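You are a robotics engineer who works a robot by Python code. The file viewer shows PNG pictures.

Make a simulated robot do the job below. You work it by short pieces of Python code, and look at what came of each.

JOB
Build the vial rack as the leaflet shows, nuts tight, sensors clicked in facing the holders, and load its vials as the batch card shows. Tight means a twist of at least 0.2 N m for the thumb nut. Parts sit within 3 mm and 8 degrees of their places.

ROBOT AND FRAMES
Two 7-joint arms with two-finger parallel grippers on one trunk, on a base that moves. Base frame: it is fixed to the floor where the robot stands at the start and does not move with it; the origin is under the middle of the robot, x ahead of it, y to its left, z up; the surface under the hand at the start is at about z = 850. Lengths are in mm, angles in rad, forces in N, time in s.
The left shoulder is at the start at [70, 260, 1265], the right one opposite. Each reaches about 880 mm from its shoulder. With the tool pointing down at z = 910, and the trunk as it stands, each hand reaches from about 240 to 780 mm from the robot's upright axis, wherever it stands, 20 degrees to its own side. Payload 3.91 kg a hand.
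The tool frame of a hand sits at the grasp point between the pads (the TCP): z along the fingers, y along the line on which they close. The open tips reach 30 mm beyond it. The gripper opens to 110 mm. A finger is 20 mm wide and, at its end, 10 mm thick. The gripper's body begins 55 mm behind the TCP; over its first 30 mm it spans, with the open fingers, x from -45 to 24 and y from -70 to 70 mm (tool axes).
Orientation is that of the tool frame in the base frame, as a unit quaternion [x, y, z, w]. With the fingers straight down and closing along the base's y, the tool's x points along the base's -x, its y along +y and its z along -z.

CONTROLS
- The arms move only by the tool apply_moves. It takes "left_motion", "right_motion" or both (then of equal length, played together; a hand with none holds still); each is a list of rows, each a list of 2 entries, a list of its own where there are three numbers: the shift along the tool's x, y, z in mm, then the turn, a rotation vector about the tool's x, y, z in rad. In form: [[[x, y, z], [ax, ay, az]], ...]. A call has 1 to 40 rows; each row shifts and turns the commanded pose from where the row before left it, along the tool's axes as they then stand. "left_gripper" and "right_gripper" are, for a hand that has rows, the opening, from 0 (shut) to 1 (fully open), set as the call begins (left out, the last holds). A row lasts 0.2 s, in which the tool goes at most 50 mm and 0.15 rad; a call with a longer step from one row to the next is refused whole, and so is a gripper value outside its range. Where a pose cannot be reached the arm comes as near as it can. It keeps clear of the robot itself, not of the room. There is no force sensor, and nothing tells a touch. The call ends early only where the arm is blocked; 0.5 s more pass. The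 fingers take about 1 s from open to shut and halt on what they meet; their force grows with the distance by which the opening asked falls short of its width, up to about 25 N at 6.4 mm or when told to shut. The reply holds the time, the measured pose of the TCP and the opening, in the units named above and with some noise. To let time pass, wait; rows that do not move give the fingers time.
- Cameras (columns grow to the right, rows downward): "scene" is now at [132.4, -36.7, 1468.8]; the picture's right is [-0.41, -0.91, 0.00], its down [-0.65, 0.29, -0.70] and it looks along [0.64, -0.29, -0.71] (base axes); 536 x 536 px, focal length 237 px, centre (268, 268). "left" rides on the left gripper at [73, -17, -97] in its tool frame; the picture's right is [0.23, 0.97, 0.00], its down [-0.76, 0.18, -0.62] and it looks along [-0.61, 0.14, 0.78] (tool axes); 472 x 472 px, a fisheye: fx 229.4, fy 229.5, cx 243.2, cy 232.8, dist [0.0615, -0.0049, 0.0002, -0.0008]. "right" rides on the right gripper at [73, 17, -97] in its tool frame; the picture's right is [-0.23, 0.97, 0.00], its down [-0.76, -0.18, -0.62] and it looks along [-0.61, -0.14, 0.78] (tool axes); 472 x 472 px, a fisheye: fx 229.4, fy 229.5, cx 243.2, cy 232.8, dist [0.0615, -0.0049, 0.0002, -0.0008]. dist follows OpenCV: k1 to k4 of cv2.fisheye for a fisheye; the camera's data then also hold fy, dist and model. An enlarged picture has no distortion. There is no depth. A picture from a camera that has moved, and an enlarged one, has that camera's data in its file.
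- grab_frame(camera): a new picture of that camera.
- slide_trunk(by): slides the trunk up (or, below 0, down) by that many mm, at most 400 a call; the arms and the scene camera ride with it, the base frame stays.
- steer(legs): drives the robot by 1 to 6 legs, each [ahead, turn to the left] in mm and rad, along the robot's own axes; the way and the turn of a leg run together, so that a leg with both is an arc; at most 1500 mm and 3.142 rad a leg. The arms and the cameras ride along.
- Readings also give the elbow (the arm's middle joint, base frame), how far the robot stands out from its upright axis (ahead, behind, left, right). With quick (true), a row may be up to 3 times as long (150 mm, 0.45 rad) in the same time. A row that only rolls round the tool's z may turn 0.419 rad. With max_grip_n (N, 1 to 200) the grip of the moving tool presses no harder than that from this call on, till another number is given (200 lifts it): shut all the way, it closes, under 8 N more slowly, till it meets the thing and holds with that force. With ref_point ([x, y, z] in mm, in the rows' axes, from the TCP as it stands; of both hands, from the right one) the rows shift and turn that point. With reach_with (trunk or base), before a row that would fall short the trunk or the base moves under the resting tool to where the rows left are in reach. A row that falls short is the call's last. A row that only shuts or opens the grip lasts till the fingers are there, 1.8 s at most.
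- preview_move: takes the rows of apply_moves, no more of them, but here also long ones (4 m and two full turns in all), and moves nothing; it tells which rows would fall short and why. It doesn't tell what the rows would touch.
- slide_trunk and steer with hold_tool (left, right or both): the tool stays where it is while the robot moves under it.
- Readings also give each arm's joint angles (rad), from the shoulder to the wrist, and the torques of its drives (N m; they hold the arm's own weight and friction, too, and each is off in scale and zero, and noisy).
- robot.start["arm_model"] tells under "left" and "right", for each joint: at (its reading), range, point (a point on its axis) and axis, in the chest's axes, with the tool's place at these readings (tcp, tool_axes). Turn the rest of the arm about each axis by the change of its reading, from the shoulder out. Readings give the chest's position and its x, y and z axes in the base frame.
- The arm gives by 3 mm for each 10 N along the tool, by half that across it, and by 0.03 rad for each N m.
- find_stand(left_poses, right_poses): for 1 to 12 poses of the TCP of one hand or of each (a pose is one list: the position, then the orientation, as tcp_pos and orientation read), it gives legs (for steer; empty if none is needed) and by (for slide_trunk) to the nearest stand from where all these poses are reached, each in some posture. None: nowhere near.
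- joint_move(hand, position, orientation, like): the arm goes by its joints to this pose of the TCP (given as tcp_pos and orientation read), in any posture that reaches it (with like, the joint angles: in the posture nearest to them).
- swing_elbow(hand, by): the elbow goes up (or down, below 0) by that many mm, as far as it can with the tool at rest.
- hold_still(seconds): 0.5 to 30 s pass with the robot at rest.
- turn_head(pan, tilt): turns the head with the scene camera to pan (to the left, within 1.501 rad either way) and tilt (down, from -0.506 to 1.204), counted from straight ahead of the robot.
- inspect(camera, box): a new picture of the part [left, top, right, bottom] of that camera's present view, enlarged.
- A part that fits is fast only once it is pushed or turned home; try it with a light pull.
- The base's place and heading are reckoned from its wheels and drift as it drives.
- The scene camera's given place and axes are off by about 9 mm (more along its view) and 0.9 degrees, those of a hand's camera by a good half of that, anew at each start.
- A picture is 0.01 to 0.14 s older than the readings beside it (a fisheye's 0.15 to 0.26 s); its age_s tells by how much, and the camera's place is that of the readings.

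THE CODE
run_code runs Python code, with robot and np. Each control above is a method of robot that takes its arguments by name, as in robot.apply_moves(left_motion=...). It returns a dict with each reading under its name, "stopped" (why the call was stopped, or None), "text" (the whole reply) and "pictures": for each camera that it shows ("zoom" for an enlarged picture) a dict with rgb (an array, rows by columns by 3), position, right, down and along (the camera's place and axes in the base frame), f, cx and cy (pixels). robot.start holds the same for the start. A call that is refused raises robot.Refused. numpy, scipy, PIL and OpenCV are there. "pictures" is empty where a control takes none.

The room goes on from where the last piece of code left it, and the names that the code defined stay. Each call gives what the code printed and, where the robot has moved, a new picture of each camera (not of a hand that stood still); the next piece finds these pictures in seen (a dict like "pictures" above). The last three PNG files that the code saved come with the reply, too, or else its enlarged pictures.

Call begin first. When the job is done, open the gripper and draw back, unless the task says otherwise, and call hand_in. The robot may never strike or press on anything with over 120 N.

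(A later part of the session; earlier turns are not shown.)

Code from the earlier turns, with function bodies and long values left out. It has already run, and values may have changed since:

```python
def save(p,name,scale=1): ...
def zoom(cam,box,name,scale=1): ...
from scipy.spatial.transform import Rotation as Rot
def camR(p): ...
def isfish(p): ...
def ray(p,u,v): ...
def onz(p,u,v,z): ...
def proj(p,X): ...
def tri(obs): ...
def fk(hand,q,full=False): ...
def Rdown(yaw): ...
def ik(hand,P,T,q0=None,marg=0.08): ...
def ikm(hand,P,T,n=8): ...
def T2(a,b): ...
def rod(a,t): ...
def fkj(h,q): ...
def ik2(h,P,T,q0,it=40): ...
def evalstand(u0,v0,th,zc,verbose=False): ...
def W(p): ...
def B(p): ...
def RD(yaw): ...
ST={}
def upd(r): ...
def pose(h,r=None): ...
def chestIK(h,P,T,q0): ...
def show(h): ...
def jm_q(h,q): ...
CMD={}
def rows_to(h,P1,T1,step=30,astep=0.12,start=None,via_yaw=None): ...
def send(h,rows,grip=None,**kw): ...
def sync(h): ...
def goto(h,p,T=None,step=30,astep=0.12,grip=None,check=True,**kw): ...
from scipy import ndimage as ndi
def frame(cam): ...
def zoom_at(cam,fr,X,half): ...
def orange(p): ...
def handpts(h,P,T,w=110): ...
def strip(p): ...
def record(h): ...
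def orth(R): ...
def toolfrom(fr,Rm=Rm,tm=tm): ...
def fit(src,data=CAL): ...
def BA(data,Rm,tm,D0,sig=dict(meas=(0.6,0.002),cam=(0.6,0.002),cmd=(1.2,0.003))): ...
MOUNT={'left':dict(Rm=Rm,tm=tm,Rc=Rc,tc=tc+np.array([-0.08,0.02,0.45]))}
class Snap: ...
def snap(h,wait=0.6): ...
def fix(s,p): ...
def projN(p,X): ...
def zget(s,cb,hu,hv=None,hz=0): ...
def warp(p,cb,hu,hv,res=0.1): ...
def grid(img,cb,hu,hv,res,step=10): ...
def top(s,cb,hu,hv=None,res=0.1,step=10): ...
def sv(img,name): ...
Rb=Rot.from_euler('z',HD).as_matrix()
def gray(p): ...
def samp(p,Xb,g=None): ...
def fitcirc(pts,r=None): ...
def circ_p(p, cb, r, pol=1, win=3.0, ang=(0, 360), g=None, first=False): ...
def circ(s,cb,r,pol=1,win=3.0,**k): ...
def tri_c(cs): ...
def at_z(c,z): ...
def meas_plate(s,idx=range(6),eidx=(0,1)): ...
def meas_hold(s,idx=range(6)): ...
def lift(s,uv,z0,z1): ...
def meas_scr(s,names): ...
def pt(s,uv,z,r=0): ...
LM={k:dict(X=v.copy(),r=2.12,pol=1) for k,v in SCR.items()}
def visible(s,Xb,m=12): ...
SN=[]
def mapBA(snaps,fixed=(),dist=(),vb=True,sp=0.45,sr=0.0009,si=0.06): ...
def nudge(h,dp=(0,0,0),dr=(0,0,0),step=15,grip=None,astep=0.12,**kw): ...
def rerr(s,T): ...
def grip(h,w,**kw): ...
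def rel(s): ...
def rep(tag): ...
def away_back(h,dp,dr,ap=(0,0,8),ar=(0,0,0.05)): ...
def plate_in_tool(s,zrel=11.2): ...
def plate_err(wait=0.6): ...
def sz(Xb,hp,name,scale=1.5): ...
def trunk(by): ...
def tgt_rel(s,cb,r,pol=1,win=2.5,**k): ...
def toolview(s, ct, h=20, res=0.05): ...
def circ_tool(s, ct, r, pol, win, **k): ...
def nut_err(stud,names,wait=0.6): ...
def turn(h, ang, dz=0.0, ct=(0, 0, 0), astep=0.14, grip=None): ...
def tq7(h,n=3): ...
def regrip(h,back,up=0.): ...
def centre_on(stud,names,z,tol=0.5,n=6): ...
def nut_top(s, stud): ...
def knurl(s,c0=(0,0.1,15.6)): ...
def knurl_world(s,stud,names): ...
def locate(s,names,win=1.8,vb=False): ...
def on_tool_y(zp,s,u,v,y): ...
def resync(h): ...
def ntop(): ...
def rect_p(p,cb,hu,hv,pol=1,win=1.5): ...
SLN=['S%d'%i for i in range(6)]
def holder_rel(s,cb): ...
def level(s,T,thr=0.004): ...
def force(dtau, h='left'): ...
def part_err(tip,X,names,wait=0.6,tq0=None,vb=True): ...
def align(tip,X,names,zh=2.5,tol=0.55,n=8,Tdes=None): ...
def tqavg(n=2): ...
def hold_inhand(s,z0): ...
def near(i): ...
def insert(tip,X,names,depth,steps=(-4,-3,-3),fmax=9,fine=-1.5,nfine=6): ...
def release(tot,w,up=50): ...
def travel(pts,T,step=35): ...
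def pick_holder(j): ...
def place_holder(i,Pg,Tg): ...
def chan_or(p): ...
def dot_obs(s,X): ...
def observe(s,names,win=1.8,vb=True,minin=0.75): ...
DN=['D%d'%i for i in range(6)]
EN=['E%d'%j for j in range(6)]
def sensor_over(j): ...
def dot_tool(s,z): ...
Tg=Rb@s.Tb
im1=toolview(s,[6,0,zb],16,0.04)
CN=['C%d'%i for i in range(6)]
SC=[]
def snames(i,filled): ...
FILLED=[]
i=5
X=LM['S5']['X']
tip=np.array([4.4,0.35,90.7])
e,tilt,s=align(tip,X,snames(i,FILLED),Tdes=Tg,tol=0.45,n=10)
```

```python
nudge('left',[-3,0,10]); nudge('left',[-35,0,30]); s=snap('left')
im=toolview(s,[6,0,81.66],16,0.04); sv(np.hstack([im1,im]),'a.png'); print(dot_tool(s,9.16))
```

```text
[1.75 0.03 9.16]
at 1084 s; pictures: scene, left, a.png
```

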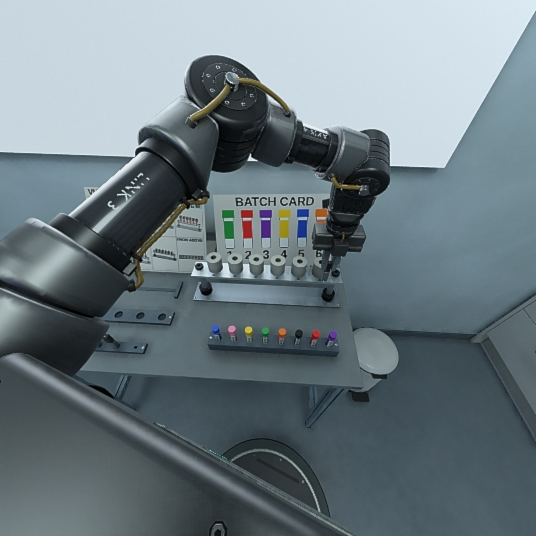

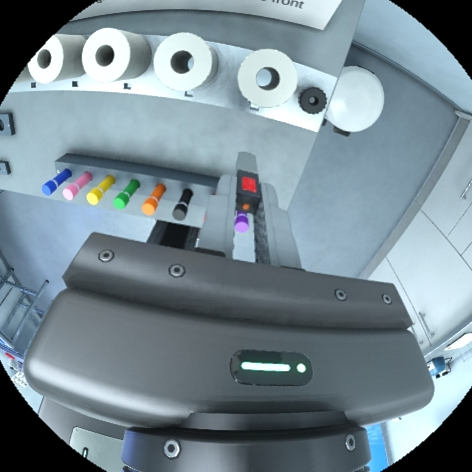

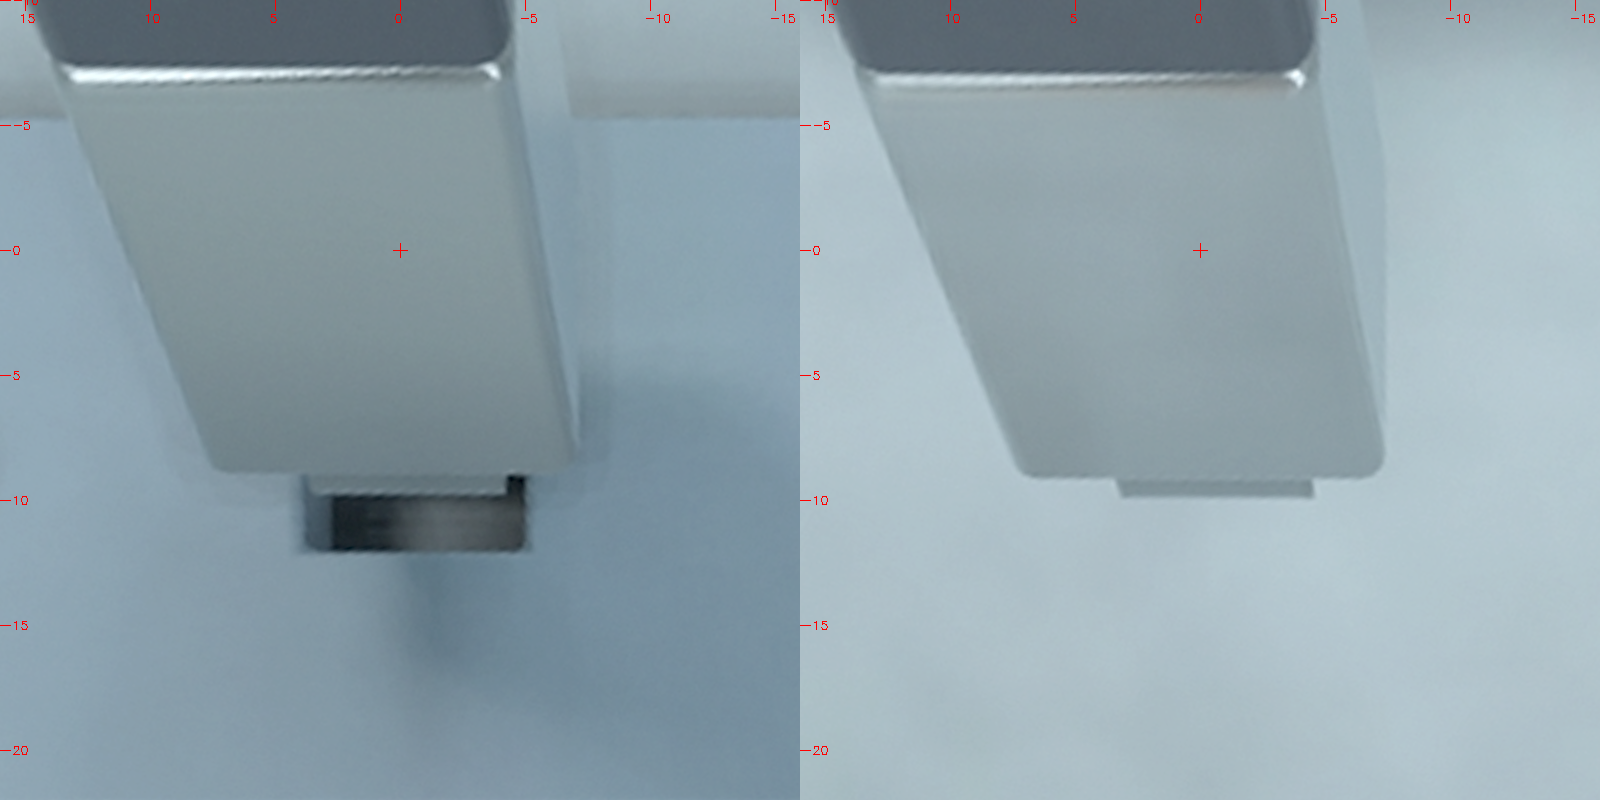

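```python
def peg_meas(s,zdot):
    zb=zdot+72.5; Pb=B(s.P);Tb=Rb.T@s.T; zz=zget(s,Pb+Tb@np.array([8,0,zb]),9); v=Snap(); v.h=s.h; v.P=np.zeros(3); v.T=Rb; p=fix(v,zz); g=gray(p)
    xs=np.arange(6,14,0.02); ys=np.linspace(-2.5,1.5,21)
    prof=lambda xs,ys: samp(p,np.stack(list(np.meshgrid(xs,ys,indexing='ij'))+[np.full((len(xs),len(ys)),zb)],-1),g)
    d=ndi.gaussian_filter1d(prof(xs,ys).mean(1),4,order=1); xe=xs[abs(d).argmax()]; sg=np.sign(d[abs(d).argmax()])
    ys=np.arange(-6.5,5.5,0.02); d2=sg*ndi.gaussian_filter1d(prof(np.linspace(xe-0.5,xe-0.2,6),ys).mean(0),4,order=1)
    y0=ys[d2.argmin()]; y1=ys[d2.argmax()]; tc=MOUNT['left']['tc']; k=(zb+7.2-tc[2])/(zb-tc[2])
    tip=np.array([tc[0]+(xe-tc[0])*k-3.0,tc[1]+((y0+y1)/2-tc[1])*k,zdot+81.55])
    print('peg edge %.2f width %.2f'%(xe,(y1-y0)*k),'tip',tip); return tip,(y1-y0)*k
tip,wd=peg_meas(s,9.16)
e,tilt,s=part_err(tip,X,snames(i,FILLED))
nudge('left',[-e[0]-4,-e[1],20-e[2]],step=12)
e,tilt,s=align(tip,X,snames(i,FILLED),Tdes=Tg,tol=0.45,n=10)
tq0=tqavg(); zc0=s.Pb[2]-s.cmd[0][2]; tot=0
for by in [-3.5,-2,-1.5]+[-1.2]*9:
    trunk(by); tot+=by; e,tilt,s=part_err(tip,X,snames(i,FILLED),0.5,tq0); print('     dot',dot_tool(s,9.16))
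    if s.F[2]>12 or s.Pb[2]-s.cmd[0][2]-zc0>5.5: break
sz(X+[0,0,25],22,'b.png',1.5)
```

```text
peg edge 9.90 width 8.10 tip [ 4.48  0.04 90.71]
err [-36.79  -0.17  42.48] tilt [-5.  6.] n 5 z-cmd 0.4 F [0. 0. 0.]
err [-4.64 -0.18 19.71] tilt [-4.  5.] n 6 z-cmd 0.1 F [0. 0. 0.]
err [ 1.09 -0.35  3.13] tilt [-4.  5.] n 6 z-cmd 0.7 F [0. 0. 0.]
err [-0.66  0.24  1.86] tilt [-4.  5.] n 6 z-cmd -0.0 F [0. 0. 0.]
err [-0.52  1.06  2.54] tilt [-4.  5.] n 6 z-cmd 0.1 F [0. 0. 0.]
err [ 0.61 -0.02  2.28] tilt [-4.  5.] n 6 z-cmd -0.1 F [0. 0. 0.]
err [ 0.69 -0.06  2.3 ] tilt [-4.  5.] n 6 z-cmd -0.3 F [0. 0. 0.]
err [-0.52  0.51  1.95] tilt [-4.  5.] n 6 z-cmd -0.8 F [0. 0. 0.]
err [-0.31 -0.65  2.69] tilt [-4.  5.] n 6 z-cmd -0.5 F [0. 0. 0.]
err [-0.29 -0.67  2.71] tilt [-4.  5.] n 6 z-cmd -0.3 F [0. 0. 0.]
err [0.67 1.11 2.44] tilt [-4.  5.] n 6 z-cmd -0.4 F [0. 0. 0.]
err [-0.07 -0.05  2.13] tilt [-4.  5.] n 6 z-cmd -0.7 F [0. 0. 0.]
err [ 0.03  0.07 -0.79] tilt [-4.  5.] n 6 z-cmd -0.2 F [0.  0.1 0.2]
     dot [1.73 0.02 9.16]
err [ 0.11  0.28 -3.13] tilt [-2.  5.] n 6 z-cmd -0.5 F [ 0.  -0.6  0.6]
     dot [1.73 0.03 9.16]
err [ 0.23  0.26 -4.48] tilt [-4.  5.] n 6 z-cmd -0.4 F [ 0.1 -0.1 -0. ]
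     dot [1.73 0.02 9.16]
err [ 0.39  0.01 -5.66] tilt [-4.  5.] n 5 z-cmd -0.3 F [0.  0.  0.8]
     dot [1.74 0.02 9.16]
err [ 0.39  0.28 -7.05] tilt [-2.  5.] n 5 z-cmd -0.5 F [ 0.  -0.5 -0.1]
     dot [1.73 0.03 9.16]
err [ 0.26  0.11 -8.41] tilt [-2.  4.] n 5 z-cmd -0.7 F [ 0.1  0.2 -1. ]
     dot [ 1.74 -0.    9.16]
err [ 0.26  0.11 -8.42] tilt [-3.  4.] n 5 z-cmd 0.5 F [-0.2  0.6  0.8]
     dot [1.74 0.   9.16]
err [ 0.29  0.1  -8.4 ] tilt [-2.  4.] n 5 z-cmd 1.7 F [0.  0.7 4.3]
     dot [1.74 0.   9.16]
err [ 0.31  0.09 -8.39] tilt [-2.  5.] n 5 z-cmd 2.9 F [-0.1  0.8  6. ]
     dot [ 1.74 -0.    9.16]
err [ 0.32  0.09 -8.39] tilt [-2.  5.] n 5 z-cmd 4.1 F [-0.   0.7  7.6]
     dot [1.74 0.   9.16]
err [ 0.33  0.09 -8.41] tilt [-2.  5.] n 5 z-cmd 5.3 F [-0.2  0.8  9.4]
     dot [1.74 0.   9.16]
at 1112 s; pictures: scene, right, left, b.png
```

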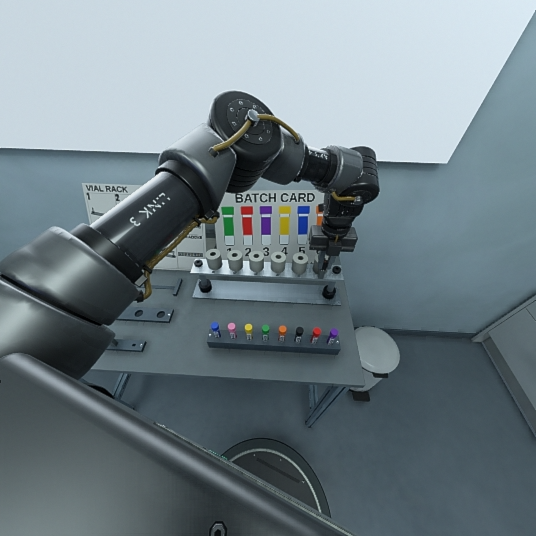

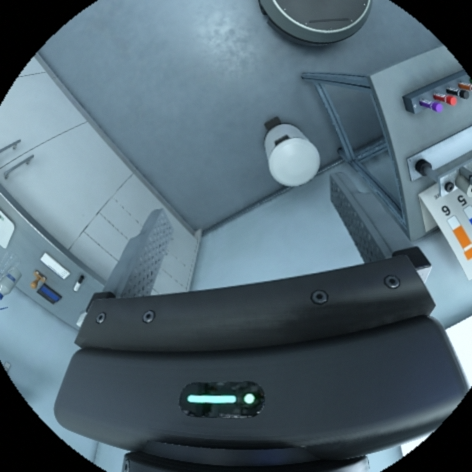

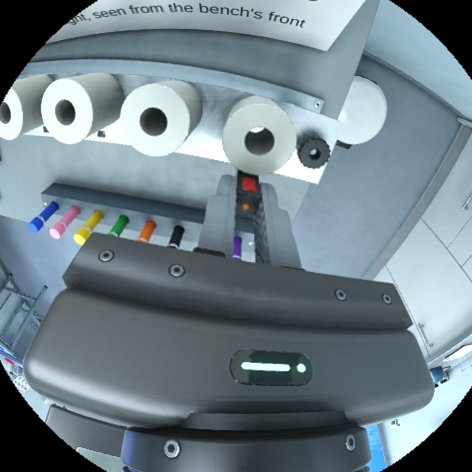

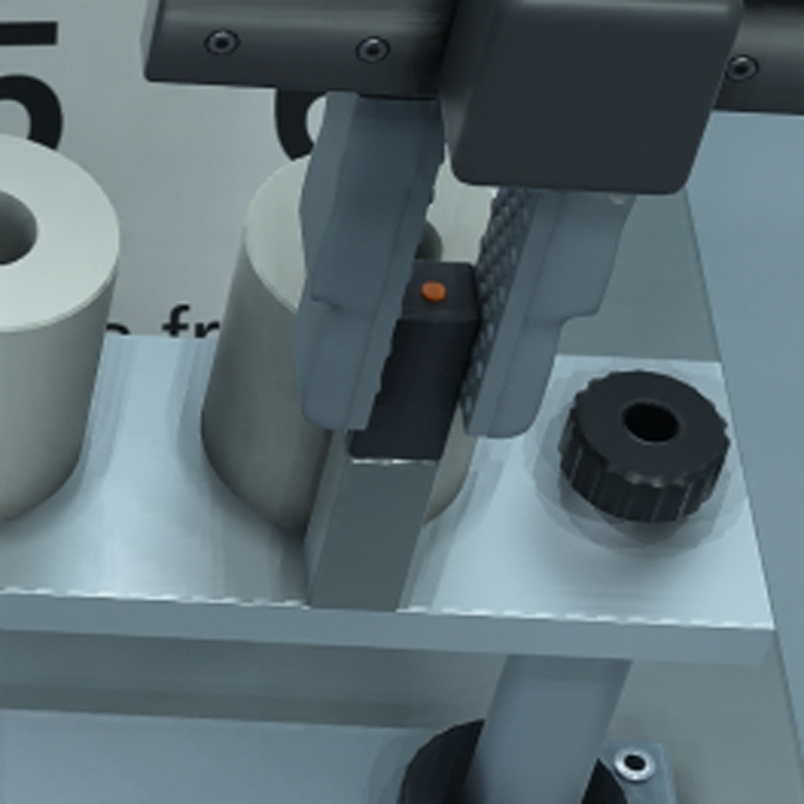

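```python
for by in (5.5,1.5,1.5,1.0):
    trunk(by); tot+=by; e,tilt,s=part_err(tip,X,snames(i,FILLED),0.5,tq0); print('     dot',dot_tool(s,9.16))
```

```text
err [ 0.31  0.1  -8.42] tilt [-2.  4.] n 5 z-cmd -0.2 F [-0.5  0.6  0.9]
     dot [1.75 0.   9.16]
err [ 0.33  0.1  -8.41] tilt [-2.  5.] n 5 z-cmd -1.7 F [ 0.7  0.5 -3.4]
     dot [1.75 0.   9.16]
err [ 0.57 -0.17 -5.71] tilt [-4.  5.] n 5 z-cmd -0.5 F [-0.2  0.1  0.9]
     dot [1.75 0.01 9.16]
err [ 0.03  0.18 -4.42] tilt [-4.  5.] n 6 z-cmd -0.2 F [ 0.  -0.1  0.1]
     dot [1.75 0.01 9.16]
at 1117 s; pictures: scene, right, left, 3729_zoom.png, 3730_zoom.png, 3731_zoom.png
```

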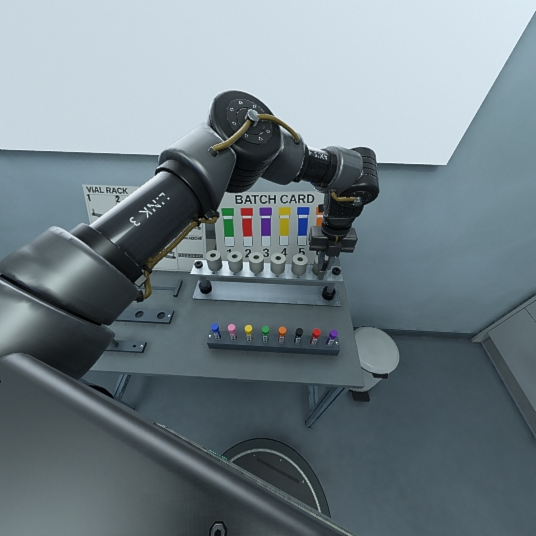

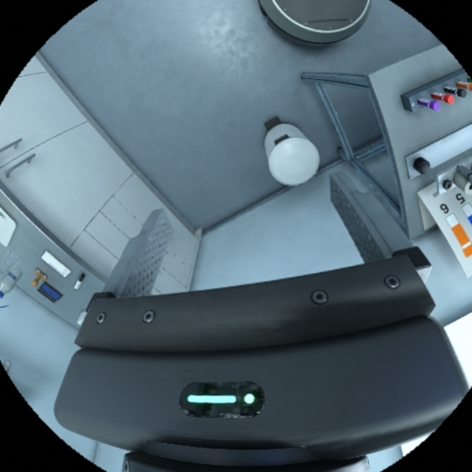

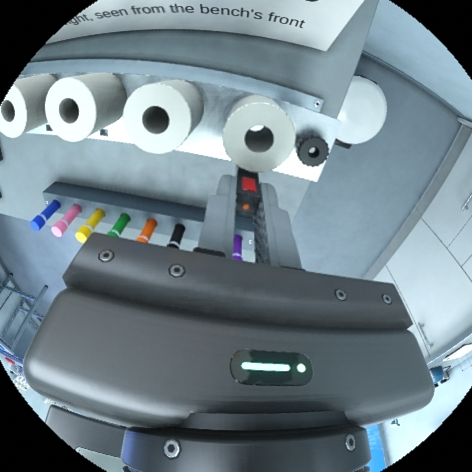

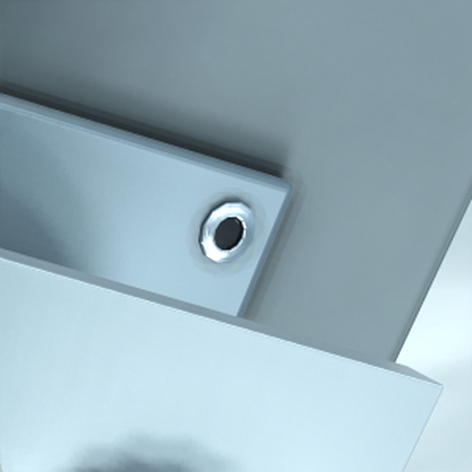

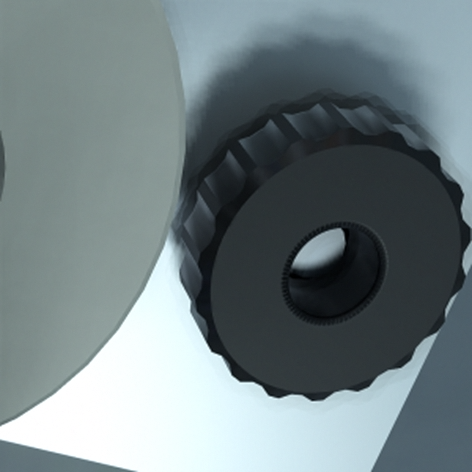

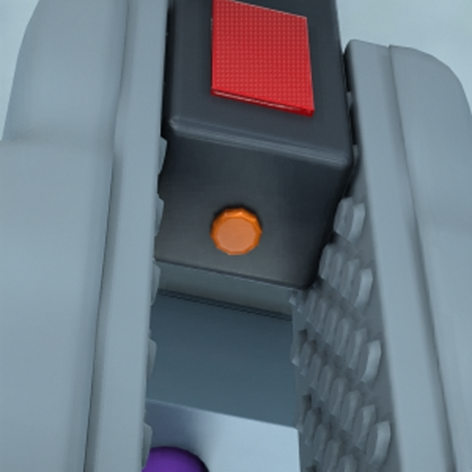

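```python
for by in [-2,-0.8,-0.6,-0.6,-0.6,-1,-2,-2,-2,-1.5,-1.5]:
    trunk(by); tot+=by; e,tilt,s=part_err(tip,X,snames(i,FILLED),0.5,tq0); print('     dot',dot_tool(s,9.16))
    if s.F[2]>22: break
ov=s.Pb[2]-s.cmd[0][2]+0.4; print('overtravel',ov)
for by in (ov,0.6,0.6,0.5):
    trunk(by); tot+=by; e,tilt,s=part_err(tip,X,snames(i,FILLED),0.5,tq0); print('     dot',dot_tool(s,9.16))
    if e[2]>-7.9: break
save(s.fr,'a.png',0.3)
```

```text
err [ 0.1  -0.01 -6.77] tilt [-4.  5.] n 5 z-cmd -0.6 F [-0.  -0.1 -0.1]
     dot [1.75 0.01 9.16]
err [ 0.22 -0.05 -6.73] tilt [-4.  5.] n 5 z-cmd 0.3 F [0.1 0.  0.1]
     dot [1.75 0.01 9.16]
err [ 0.19  0.36 -7.94] tilt [-3.  5.] n 5 z-cmd -0.3 F [-0.2 -0.5  0.5]
     dot [1.74 0.02 9.16]
err [ 0.32  0.19 -8.17] tilt [-4.  5.] n 5 z-cmd 0.0 F [-0.  -0.1  0.2]
     dot [1.74 0.01 9.16]
err [ 0.46  0.2  -8.51] tilt [-4.  6.] n 5 z-cmd 0.3 F [0.1 0.4 2.6]
     dot [1.74 0.01 9.16]
err [ 0.44  0.18 -8.51] tilt [-4.  7.] n 5 z-cmd 1.3 F [0.2 0.3 2.5]
     dot [1.75 0.01 9.16]
err [ 0.44  0.13 -8.56] tilt [-3.  8.] n 5 z-cmd 3.2 F [0.2 0.6 5.8]
     dot [1.74 0.01 9.16]
err [ 0.44  0.07 -8.59] tilt [-3. 10.] n 5 z-cmd 5.2 F [0.1 0.8 9.6]
     dot [1.74 0.01 9.16]
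err [ 0.46  0.01 -8.59] tilt [-3. 11.] n 5 z-cmd 7.2 F [ 0.   0.9 12.1]
     dot [1.74 0.02 9.16]
err [ 0.48 -0.05 -8.62] tilt [-3. 13.] n 5 z-cmd 8.7 F [ 0.1  1.2 15.7]
     dot [1.74 0.02 9.16]
err [ 0.49 -0.14 -8.59] tilt [-2. 14.] n 5 z-cmd 10.2 F [ 0.   1.4 16.9]
     dot [1.74 0.02 9.16]
overtravel 10.581503354349161
err [ 0.03 -0.19 -8.53] tilt [-4.  5.] n 5 z-cmd -0.3 F [-0.2  0.3  1. ]
     dot [1.74 0.03 9.16]
err [ 0.04  0.29 -7.71] tilt [-3.  5.] n 5 z-cmd -0.1 F [-0.1 -0.4  0. ]
     dot [1.74 0.03 9.16]
at 1132 s; pictures: scene, right, left, a.png
```

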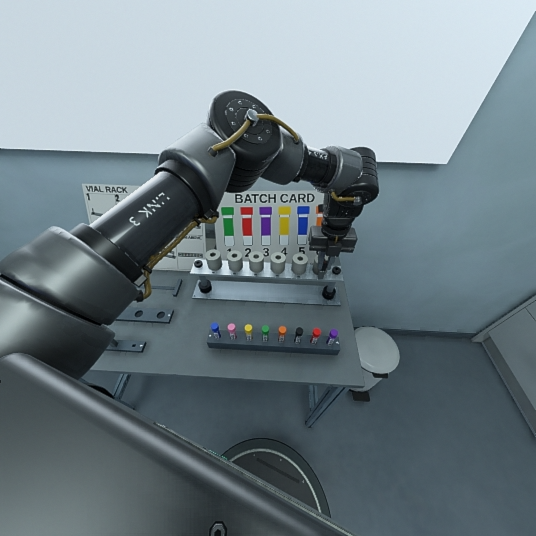

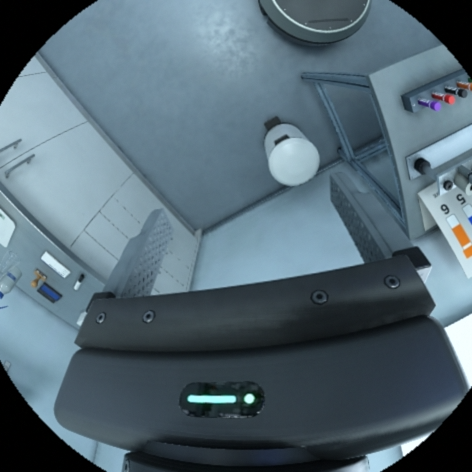

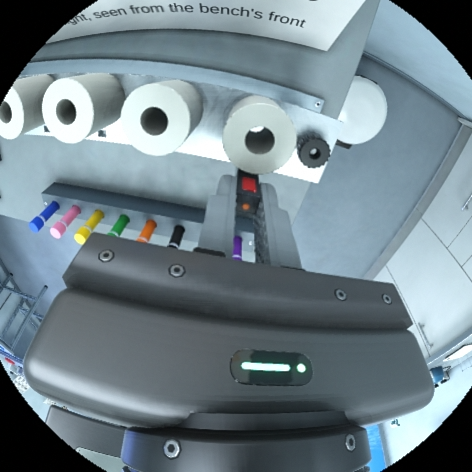

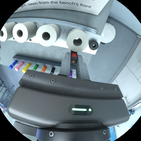

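```python
trunk(14); tot+=14
e,tilt,s=align(tip+[-0.2,0,0],X,snames(i,FILLED),zh=4,Tdes=Tg,tol=0.5,n=8)
tq0=tqavg(); zc0=s.Pb[2]-s.cmd[0][2]
for by in [-e[2]-2,-3,-1.5]+[-1.2]*7:
    trunk(by); tot+=by; e,tilt,s=part_err(tip,X,snames(i,FILLED),0.5,tq0)
    if s.F[2]>8 or s.Pb[2]-s.cmd[0][2]-zc0>5: break
ov=s.Pb[2]-s.cmd[0][2]-zc0; print('overtravel',ov)
for by in (ov,0.5,0.4):
    trunk(by); tot+=by; e,tilt,s=part_err(tip,X,snames(i,FILLED),0.5,tq0)
    if e[2]>-8.1 or s.F[2]<-1.8: break
save(s.fr,'a.png',0.3)
```

```text
err [-0.47  0.    6.39] tilt [-4.  5.] n 6 z-cmd 0.0 F [0. 0. 0.]
err [ 0.03 -0.43  3.63] tilt [-4.  5.] n 6 z-cmd -0.3 F [0. 0. 0.]
err [ 0.58 -0.33 -1.71] tilt [-5.  6.] n 6 z-cmd -0.1 F [0.2 0.6 0.4]
err [ 0.58 -0.33 -4.49] tilt [-5.  5.] n 6 z-cmd 0.2 F [0.  0.5 0.4]
err [ 0.59 -0.32 -5.76] tilt [-5.  5.] n 5 z-cmd 0.4 F [-0.1  0.5  0.2]
err [ 0.59 -0.32 -6.91] tilt [-5.  5.] n 5 z-cmd 0.5 F [-0.1  0.4  0.7]
err [ 0.32  0.1  -8.44] tilt [-3.  4.] n 5 z-cmd 0.1 F [-0.4  0.7  0.3]
err [ 0.34  0.1  -8.43] tilt [-3.  5.] n 5 z-cmd 1.3 F [-0.3  0.9  2.7]
err [ 0.35  0.09 -8.43] tilt [-2.  5.] n 5 z-cmd 2.5 F [-0.1  0.8  4.4]
err [ 0.35  0.09 -8.45] tilt [-2.  6.] n 5 z-cmd 3.7 F [-0.1  0.8  6.2]
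err [ 0.37  0.08 -8.44] tilt [-2.  6.] n 5 z-cmd 4.9 F [-0.2  1.   8. ]
overtravel 5.254307540883474
err [ 0.34  0.1  -8.46] tilt [-3.  4.] n 5 z-cmd -0.3 F [-0.7  0.9 -1.3]
err [ 0.34  0.09 -8.46] tilt [-3.  4.] n 5 z-cmd -0.9 F [-0.7  0.6 -2. ]
at 1149 s; pictures: scene, a.png
```

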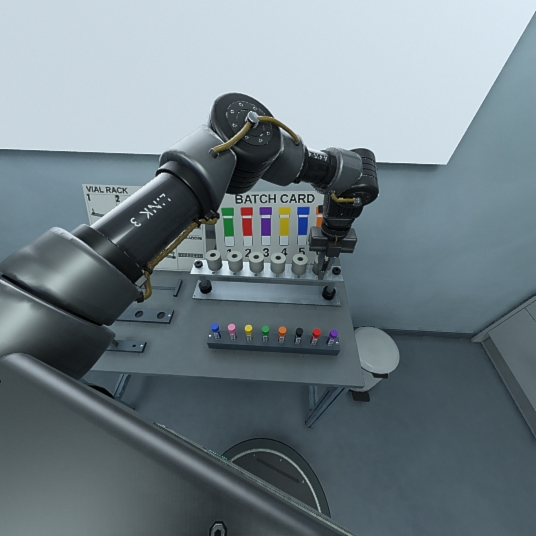

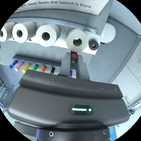

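```python
trunk(-1.2); tot-=1.2
grip('left',30); 
nudge('left',[0,0,40],step=10); print(tot,ST['chest position']); trunk(1352-ST['chest position'][2]); resync('left')
FILLED=[5]
def sensor_check(i,s):
    X=LM['S%d'%i]['X']+[-3,0,72.9]; p=fix(s,zget(s,X,9)); o=max(orange(p),key=lambda o:o[2]); X0=B(onz(p,o[0]+.5,o[1]+.5,X[2]))
    c=circ_p(p,X0,2.0,-1,0.8,g=chan_or(p)); dR=Rot.from_rotvec(s.corr[3:]/1000).as_matrix(); o=s.Pb+dR@(c['o']-B(s.P)); d=dR@(c['c']-c['o'])
    return o+d*(X[2]-o[2])/d[2]-X
s=snap('left'); locate(s,snames(5,FILLED)); print('dot vs place',sensor_check(5,s)); show('left')
sz(X+[0,0,35],24,'b.png',1.5)
```

```text
-9.299112627160495 [42.5, -392.5, 1339.7]
dot vs place [0.07 0.03 0.  ]
left bench [ 750.14 -517.32 1110.8 ] ypr [3.139, 0.005, -0.005] w 30.1 q [ 1.85 -0.06 -2.16  1.11 -1.14  0.51 -0.04] t 1153.8
at 1154 s; pictures: scene, right, left, b.png
```

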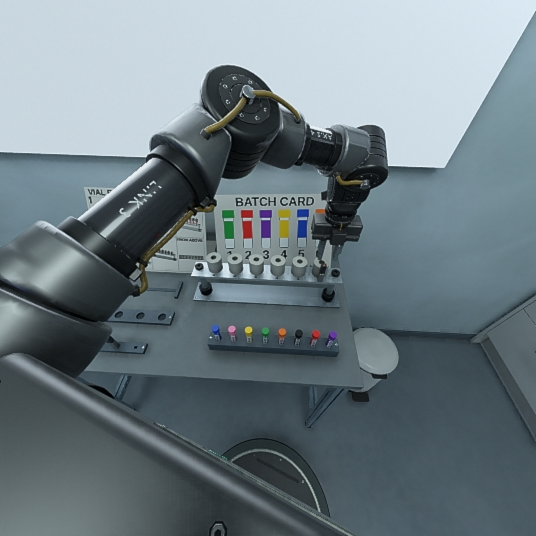

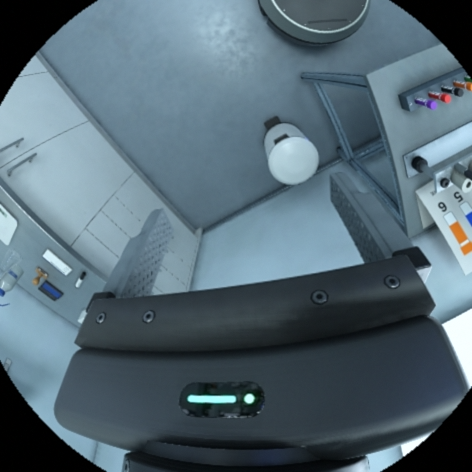

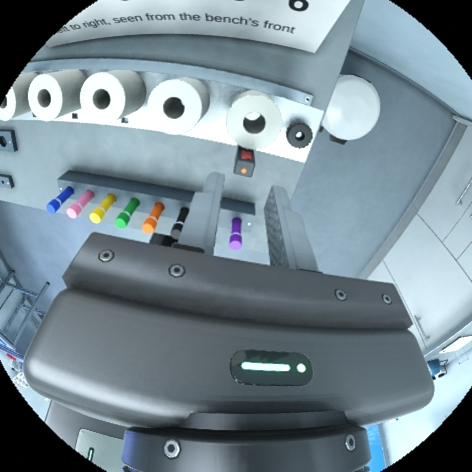

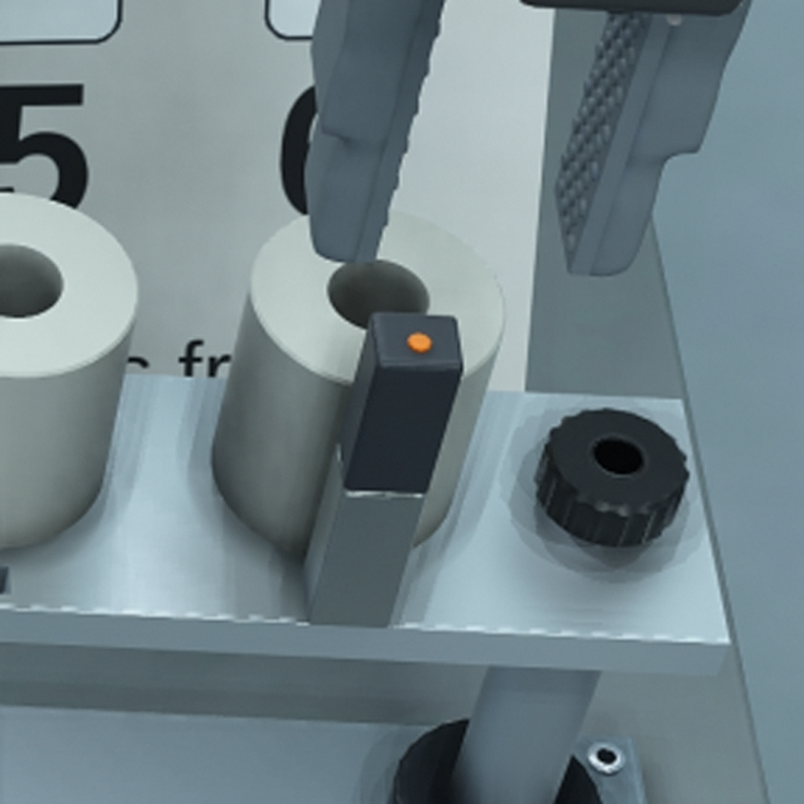

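```python
def sensor_over(j):
    D=LM['D%d'%j]['X']; names=DN[:j+1][-4:]+EN+(['QR'] if j>3 else [])
    goto('left',D+[-0.8,0,48],RD(np.pi),grip=0.3); s=resync('left'); locate(s,names)
    tgt=D+[-0.8,0,8.5]
    nudge('left',tgt-s.Pb+[0,0,1],level(s,RD(np.pi),0.003),step=10)
    for it in range(8):
        s=snap('left'); locate(s,names); e=s.Pb-tgt; r_=Rot.from_matrix(s.Tb@(Rb.T@RD(np.pi)).T).as_rotvec()
        if abs(e[0])<0.9 and abs(e[1])<0.65 and abs(e[2])<1.2: break
        nudge('left',-0.75*e)
    print('  at grip',e,(r_*1000).round(1),len(s.obs),ST['left_joint angles']); assert abs(e).max()<1.6
    return s,names
def pick_sensor(j):
    s,names=sensor_over(j); names=[n for n in names if n!='D%d'%j]
    w=grip('left',0); assert 13<w<16,w
    s=snap('left'); locate(s,names); Tg=Rb@s.Tb; dz=s.Tb.T@(LM['D%d'%j]['X']-s.Pb); d0=dot_tool(s,dz[2]); print('  dot',dz,d0)
    trunk(3); trunk(10); nudge('left',[0,0,20],step=10); trunk(-13)
    return Tg,dz[2],d0
def click_in(i,tip,Tg,zdot):
    X=LM['S%d'%i]['X']; names=snames(i,FILLED)
    e,tilt,s=align(tip,X,names,zh=3,Tdes=Tg,tol=0.55,n=10); assert np.hypot(*e[:2])<1.0 and len(s.obs)>=2
    tq0=tqavg(); zc=[s.Pb[2]-s.cmd[0][2]]; zs=[]
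    for by in [-e[2]-2,-3,-1.5]+[-1.2]*7:
        trunk(by); e,tilt,s=part_err(tip,X,names,0.5,tq0); dev=s.Pb[2]-s.cmd[0][2]
        if e[2]>-7.5 and s.F[2]<1.5: zc.append(dev)
        if s.F[2]>6 or dev-np.mean(zc)>4: break
    assert e[2]<-7.8,'stuck early'
    zs=e[2]; ov=dev-np.mean(zc)
    for by in (ov,0.6,0.5):
        trunk(by); e,tilt,s=part_err(tip,X,names,0.5,tq0); pull=np.mean(zc)-(s.Pb[2]-s.cmd[0][2])
        if e[2]>zs+0.25 or s.F[2]<-1.9 or pull>1.0: break
    ok=e[2]<zs+0.2 and pull>0.6; print('  LATCHED' if ok else '  NOT SURE','pull %.2f mm, %.1f N, rose %.2f'%(pull,-s.F[2],e[2]-zs),dot_tool(s,zdot))
    return ok,pull
def finish_sensor(i,pull):
    trunk(-pull-0.2); grip('left',30); nudge('left',[0,0,40],step=10); trunk(1352-ST['chest position'][2]); s=resync('left')
    FILLED.append(i); locate(s,snames(i,FILLED)); print('  dot vs place',sensor_check(i,s))
def do_sensor(j,i):
    D=LM['D%d'%j]['X']; X=LM['S%d'%i]['X']
    travel([[705,max(-330,min(-200,B(CMD['left'][0])[1]+60)),1110],[690,-90,1085],[655,0,1020],[600,D[1]*0.7,990]],RD(np.pi))
    Tg,zdot,d0=pick_sensor(j)
    travel([[615,D[1],970],[660,min(D[1],60),1000],[690,-70,1085],[700,X[1]+20,1105],[714,X[1],1105]],Tg)
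    s=resync('left'); print('  dot',dot_tool(s,zdot)); tip,wd=peg_meas(s,zdot); sv(toolview(s,[6,0,zdot+72.5],12,0.05),'a.png')
    assert abs(wd-8.05)<0.35 and abs(tip[0]-d0[0]-2.8)<0.9 and abs(tip[1])<0.9
    tip=tip+[-0.3,0.1,0]
    e,tilt,s=part_err(tip,X,snames(i,FILLED))
    nudge('left',[-e[0]-4,-e[1],18-e[2]],level(s,Tg,0.003),step=12)
    ok,pull=click_in(i,tip,Tg,zdot)
    globals().update(tip=tip,Tg=Tg,zdot=zdot,pull=pull)
    if ok: finish_sensor(i,pull)
    return ok
print(do_sensor(4,4)); sz(LM['S4']['X']+[0,-30,35],32,'b.png',1.3)
```

```text
at grip [ 0.23  0.41 -0.1 ] [-0.3  0.   5.3] 8 [1.576, 1.684, -2.187, 2.056, -1.016, -0.272, -0.93]
  dot [0.44 0.38 8.29] [ 0.44 -0.03  8.29]
  dot [0.47 0.02 8.29]
peg edge 8.92 width 8.04 tip [ 3.45  0.18 89.84]
err [-37.01  -0.33  34.56] tilt [ 1. -0.] n 7 z-cmd -0.3 F [0. 0. 0.]
err [-3.45  1.51 19.28] tilt [1. 0.] n 7 z-cmd 1.0 F [0. 0. 0.]
err [ 1.2  -1.22  1.19] tilt [ 1. -0.] n 6 z-cmd -0.8 F [0. 0. 0.]
err [-0.84  0.56  2.98] tilt [ 0. -0.] n 7 z-cmd -0.5 F [0. 0. 0.]
err [-0.52  0.13  2.28] tilt [ 0. -0.] n 7 z-cmd -1.2 F [0. 0. 0.]
err [-0.39 -0.02 -1.92] tilt [ 0. -0.] n 6 z-cmd -1.1 F [-0.1 -0.  -0. ]
err [ 0.09 -0.33 -4.81] tilt [1. 0.] n 6 z-cmd -1.0 F [ 0.1 -0.1 -0.4]
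err [ 0.12 -0.56 -6.26] tilt [ 0. -1.] n 6 z-cmd -0.9 F [-0.3 -0.1 -0.3]
err [-0.18 -0.24 -8.65] tilt [-0. -1.] n 6 z-cmd -2.1 F [-1.2  0.3 -1.9]
err [-0.18 -0.25 -8.65] tilt [-0. -0.] n 6 z-cmd -0.9 F [-0.6  0.5  0.6]
err [-0.17 -0.27 -8.65] tilt [-0.  0.] n 6 z-cmd 0.3 F [-0.3  0.5  2.5]
err [-0.16 -0.27 -8.66] tilt [0. 1.] n 6 z-cmd 1.5 F [-0.2  1.   4. ]
err [-0.16 -0.3  -8.67] tilt [0. 2.] n 6 z-cmd 2.7 F [-0.2  0.8  5.8]
err [-0.15 -0.31 -8.67] tilt [0. 2.] n 6 z-cmd 3.9 F [-0.   1.3  8.9]
err [-0.16 -0.3  -8.65] tilt [0. 0.] n 6 z-cmd -1.0 F [-0.2  0.3  0.7]
err [-0.17 -0.3  -8.65] tilt [ 0. -1.] n 6 z-cmd -1.6 F [-0.7  0.4 -1.8]
err [-0.17 -0.3  -8.65] tilt [ 0. -1.] n 6 z-cmd -2.1 F [-0.8  0.5 -1.9]
  LATCHED pull 1.07 mm, 1.9 N, rose 0.02 [0.45 0.05 8.29]
  dot vs place [ 0.1  -0.01  0.  ]
True
at 1205 s; pictures: scene, left, a.png, b.png
```

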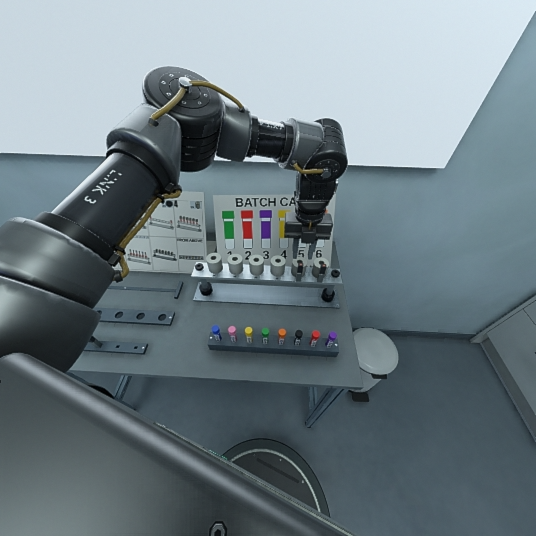

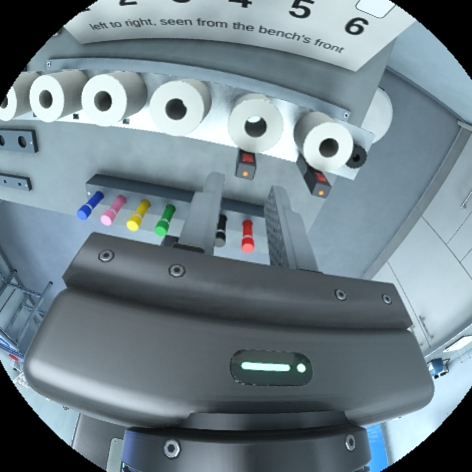

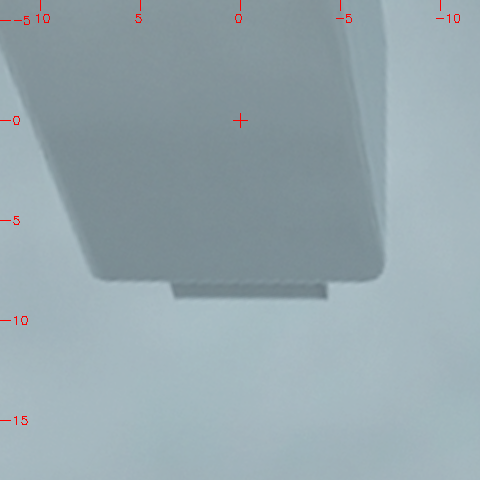

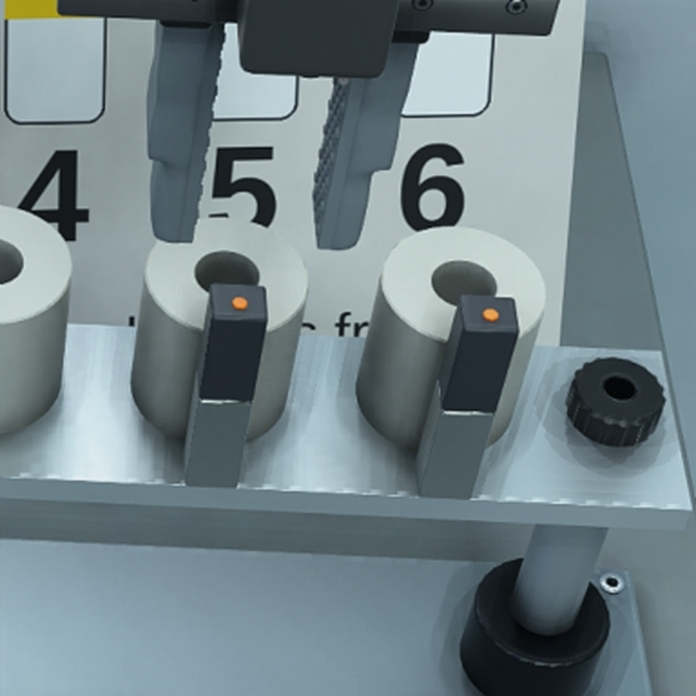

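```python
for k in (3,2):
    print('--- sensor',k)
    if not do_sensor(k,k): break
sz(LM['S3']['X']+[0,-30,35],48,'b.png',1.3)
```

```text
--- sensor 3
  at grip [-0.2   0.26 -0.06] [ 0.8 -0.   4.3] 8 [1.646, 1.775, -2.224, 1.909, -1.023, -0.199, -1.141]
  dot [ 0.68 -0.14  8.6 ] [0.8  0.11 8.6 ]
  dot [-11.98  -1.07   8.6 ]
peg edge 9.30 width 8.12 tip [ 3.85 -0.15 90.15]
err [-41.11  -0.11  35.62] tilt [-1. -1.] n 8 z-cmd -0.1 F [0. 0. 0.]
err [-2.54  0.26 16.4 ] tilt [-0. -1.] n 7 z-cmd -1.7 F [0. 0. 0.]
err [1.29 0.18 3.41] tilt [-1. -1.] n 7 z-cmd -1.3 F [0. 0. 0.]
err [0.26 0.03 3.29] tilt [-1. -1.] n 7 z-cmd -1.1 F [0. 0. 0.]
err [ 0.13 -0.36 -2.65] tilt [-1. -0.] n 6 z-cmd -1.7 F [-0.3  0.4  0.4]
err [ 0.16 -0.36 -5.23] tilt [-1. -0.] n 6 z-cmd -1.3 F [-0.   0.1 -0.1]
err [ 0.11 -0.34 -7.07] tilt [-1. -2.] n 6 z-cmd -1.6 F [-0.3  0.2  0.2]
err [ 0.12 -0.35 -8.34] tilt [-2. -2.] n 6 z-cmd -1.7 F [-0.1  0.3  0.2]
err [-0.22  0.04 -8.64] tilt [-1. -2.] n 6 z-cmd -0.8 F [-0.8  1.3  2.3]
err [-0.18  0.03 -8.64] tilt [-1. -0.] n 6 z-cmd 0.4 F [-0.2  1.1  4.2]
err [-0.19  0.03 -8.63] tilt [-1. -0.] n 6 z-cmd 1.6 F [0.1 1.2 6.2]
err [-0.17  0.04 -8.66] tilt [-1. -1.] n 6 z-cmd -1.4 F [-0.   0.7  0.6]
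err [-0.21  0.04 -8.63] tilt [-0. -2.] n 6 z-cmd -2.0 F [-0.7  0.2 -1.4]
err [-0.2   0.04 -8.63] tilt [-0. -2.] n 6 z-cmd -2.5 F [-0.8  0.4 -1.8]
  LATCHED pull 1.09 mm, 1.8 N, rose 0.00 [0.79 0.06 8.6 ]
  dot vs place [ 0.12 -0.04  0.  ]
--- sensor 2
  at grip [-0.08 -0.28  0.45] [-2.6 -2.4 -4.4] 6 [1.651, 1.826, -2.206, 1.745, -1.021, -0.11, -1.34]
  dot [ 0.8  -0.12  8.69] [ 0.75 -0.01  8.69]
  dot [0.81 0.06 8.69]
peg edge 9.08 width 8.10 tip [ 3.62  0.06 90.24]
err [-38.73   0.81  35.46] tilt [3. 2.] n 7 z-cmd -0.7 F [0. 0. 0.]
err [-5.26  1.61 18.47] tilt [2. 3.] n 6 z-cmd -0.2 F [0. 0. 0.]
err [ 0.93 -0.06  2.5 ] tilt [2. 2.] n 6 z-cmd -0.7 F [0. 0. 0.]
err [ 0.04 -0.18  3.48] tilt [2. 2.] n 6 z-cmd -0.1 F [0. 0. 0.]
err [ 0.12 -0.35 -2.39] tilt [3. 2.] n 6 z-cmd -0.5 F [ 0.  -0.1 -0.4]
err [ 0.13  0.04 -5.24] tilt [3. 2.] n 6 z-cmd -0.4 F [-0.3  0.2  0.3]
err [ 0.17  0.03 -6.64] tilt [2. 2.] n 6 z-cmd -0.3 F [-0.4  0.2 -0.3]
err [ 0.17 -0.09 -7.9 ] tilt [2. 2.] n 6 z-cmd -0.3 F [-0.5  0.2  0.6]
err [-0.16 -0.25 -8.6 ] tilt [2. 2.] n 6 z-cmd 0.2 F [-1.  0.  1.]
err [-0.13 -0.26 -8.62] tilt [2. 3.] n 6 z-cmd 1.4 F [-0.3  0.6  4.4]
err [-0.14 -0.26 -8.62] tilt [2. 4.] n 6 z-cmd 2.6 F [ 0.  -0.4  5.4]
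err [-0.16 -0.26 -8.59] tilt [2. 3.] n 6 z-cmd 3.8 F [-0.1  0.9  7.4]
err [-0.14 -0.28 -8.58] tilt [3. 3.] n 6 z-cmd -0.3 F [-0.1 -1.4  0.6]
err [-0.16 -0.27 -8.59] tilt [2. 2.] n 6 z-cmd -0.9 F [-0.7 -0.5 -2.1]
  LATCHED pull 0.60 mm, 2.1 N, rose -0.01 [0.8  0.08 8.69]
  dot vs place [ 0.09 -0.03  0.  ]
at 1298 s; pictures: scene, right, left, a.png, b.png
```

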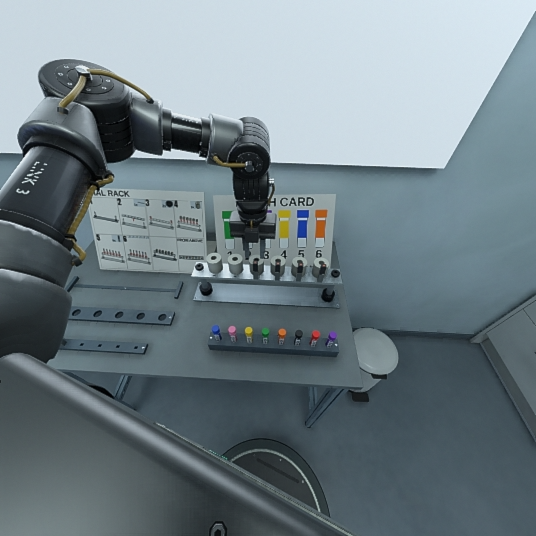

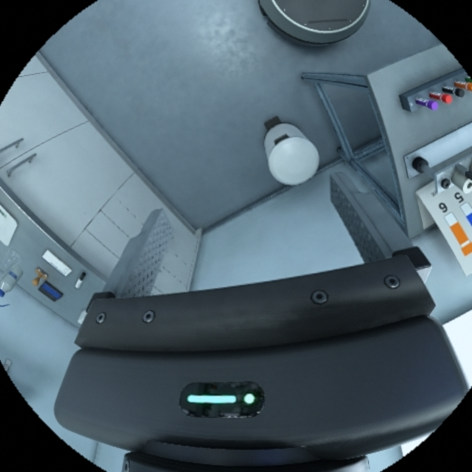

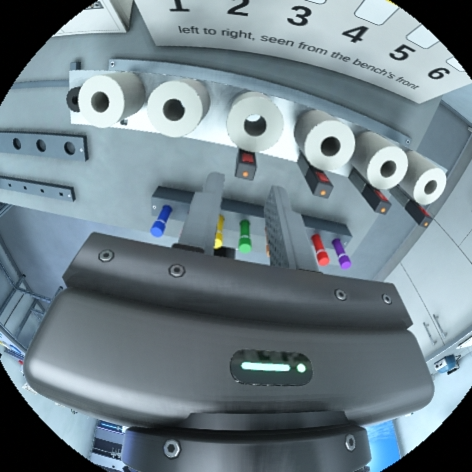

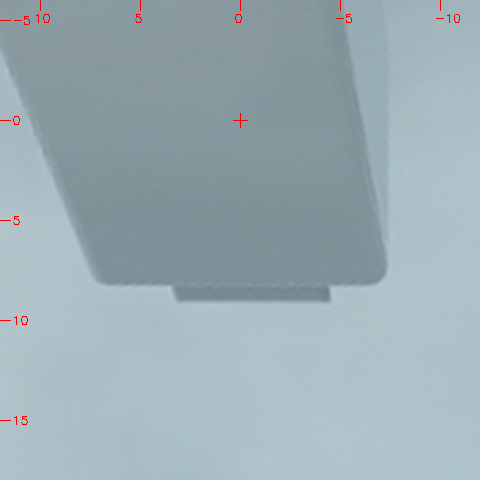

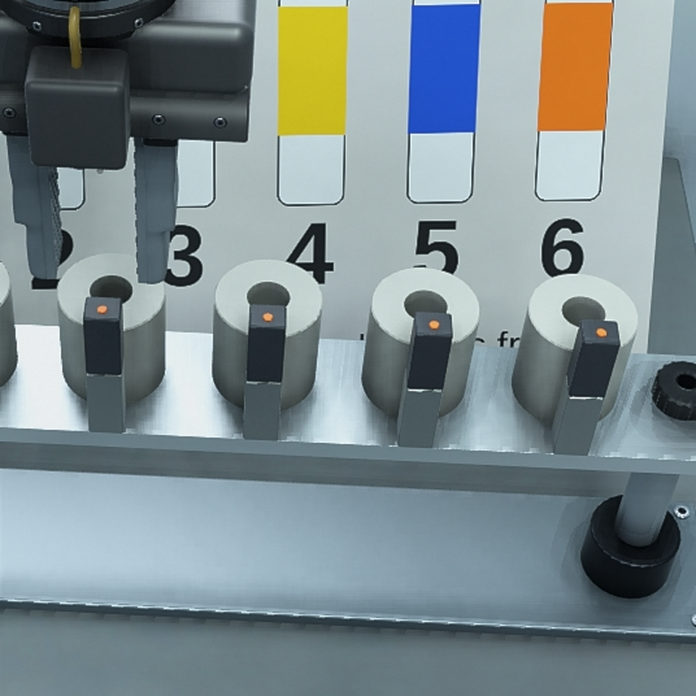

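```python
for k in (1,0):
    print('--- sensor',k)
    if not do_sensor(k,k): break
show('left')
goto('left',[700,-120,1110],RD(np.pi))
sz([760,-350,1010],75,'b.png',1.7)
```

```text
--- sensor 1
  at grip [ 0.32  0.12 -0.69] [-0.3 -1.2 -4.3] 5 [1.676, 1.84, -2.218, 1.55, -1.023, -0.017, -1.52]
  dot [1.03 0.09 8.49] [0.53 0.04 8.49]
  dot [ 1.28 -0.11  8.49]
peg edge 9.50 width 8.00 tip [ 4.06  0.01 90.04]
err [-35.29   1.88  37.57] tilt [-0.  2.] n 4 z-cmd -0.9 F [0. 0. 0.]
err [-4.3  -0.05 17.47] tilt [-0.  2.] n 5 z-cmd -1.4 F [0. 0. 0.]
err [ 0.76 -0.4   2.86] tilt [0. 2.] n 5 z-cmd -1.6 F [0. 0. 0.]
err [-0.48  0.68  3.36] tilt [0. 2.] n 5 z-cmd -1.2 F [0. 0. 0.]
err [-0.32 -0.4   3.08] tilt [0. 2.] n 5 z-cmd -1.2 F [0. 0. 0.]
err [-0.02 -0.41 -1.49] tilt [-0.  1.] n 5 z-cmd -0.7 F [-0.3  0.1  0.8]
err [ 0.01 -0.41 -4.58] tilt [-0.  1.] n 5 z-cmd -0.8 F [-0.1  0.2  0.3]
err [ 0.28 -0.43 -5.94] tilt [-0.  2.] n 5 z-cmd -0.6 F [ 0.1  0.1 -0.2]
err [ 0.42 -0.43 -7.2 ] tilt [-1.  1.] n 5 z-cmd -0.7 F [-0.1  0.2  0.2]
err [ 0.21 -0.12 -7.64] tilt [-1.  1.] n 5 z-cmd 0.1 F [0.3 0.7 2.8]
err [ 0.22 -0.12 -7.63] tilt [-0.  1.] n 5 z-cmd 1.3 F [1.7 1.2 4.8]
err [ 0.23 -0.13 -7.63] tilt [-0.  1.] n 5 z-cmd 2.5 F [0.3 1.2 6.2]
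Traceback (most recent call last):
  File "code96", line 4, in <module>
    if not do_sensor(k,k): break
           ~~~~~~~~~^^^^^
  File "code94", line 47, in do_sensor
    ok,pull=click_in(i,tip,Tg,zdot)
            ~~~~~~~~^^^^^^^^^^^^^^^
  File "code94", line 27, in click_in
    assert e[2]<-7.8,'stuck early'
           ^^^^^^^^^
AssertionError: stuck early
at 1339 s; pictures: scene, right, left, a.png
```

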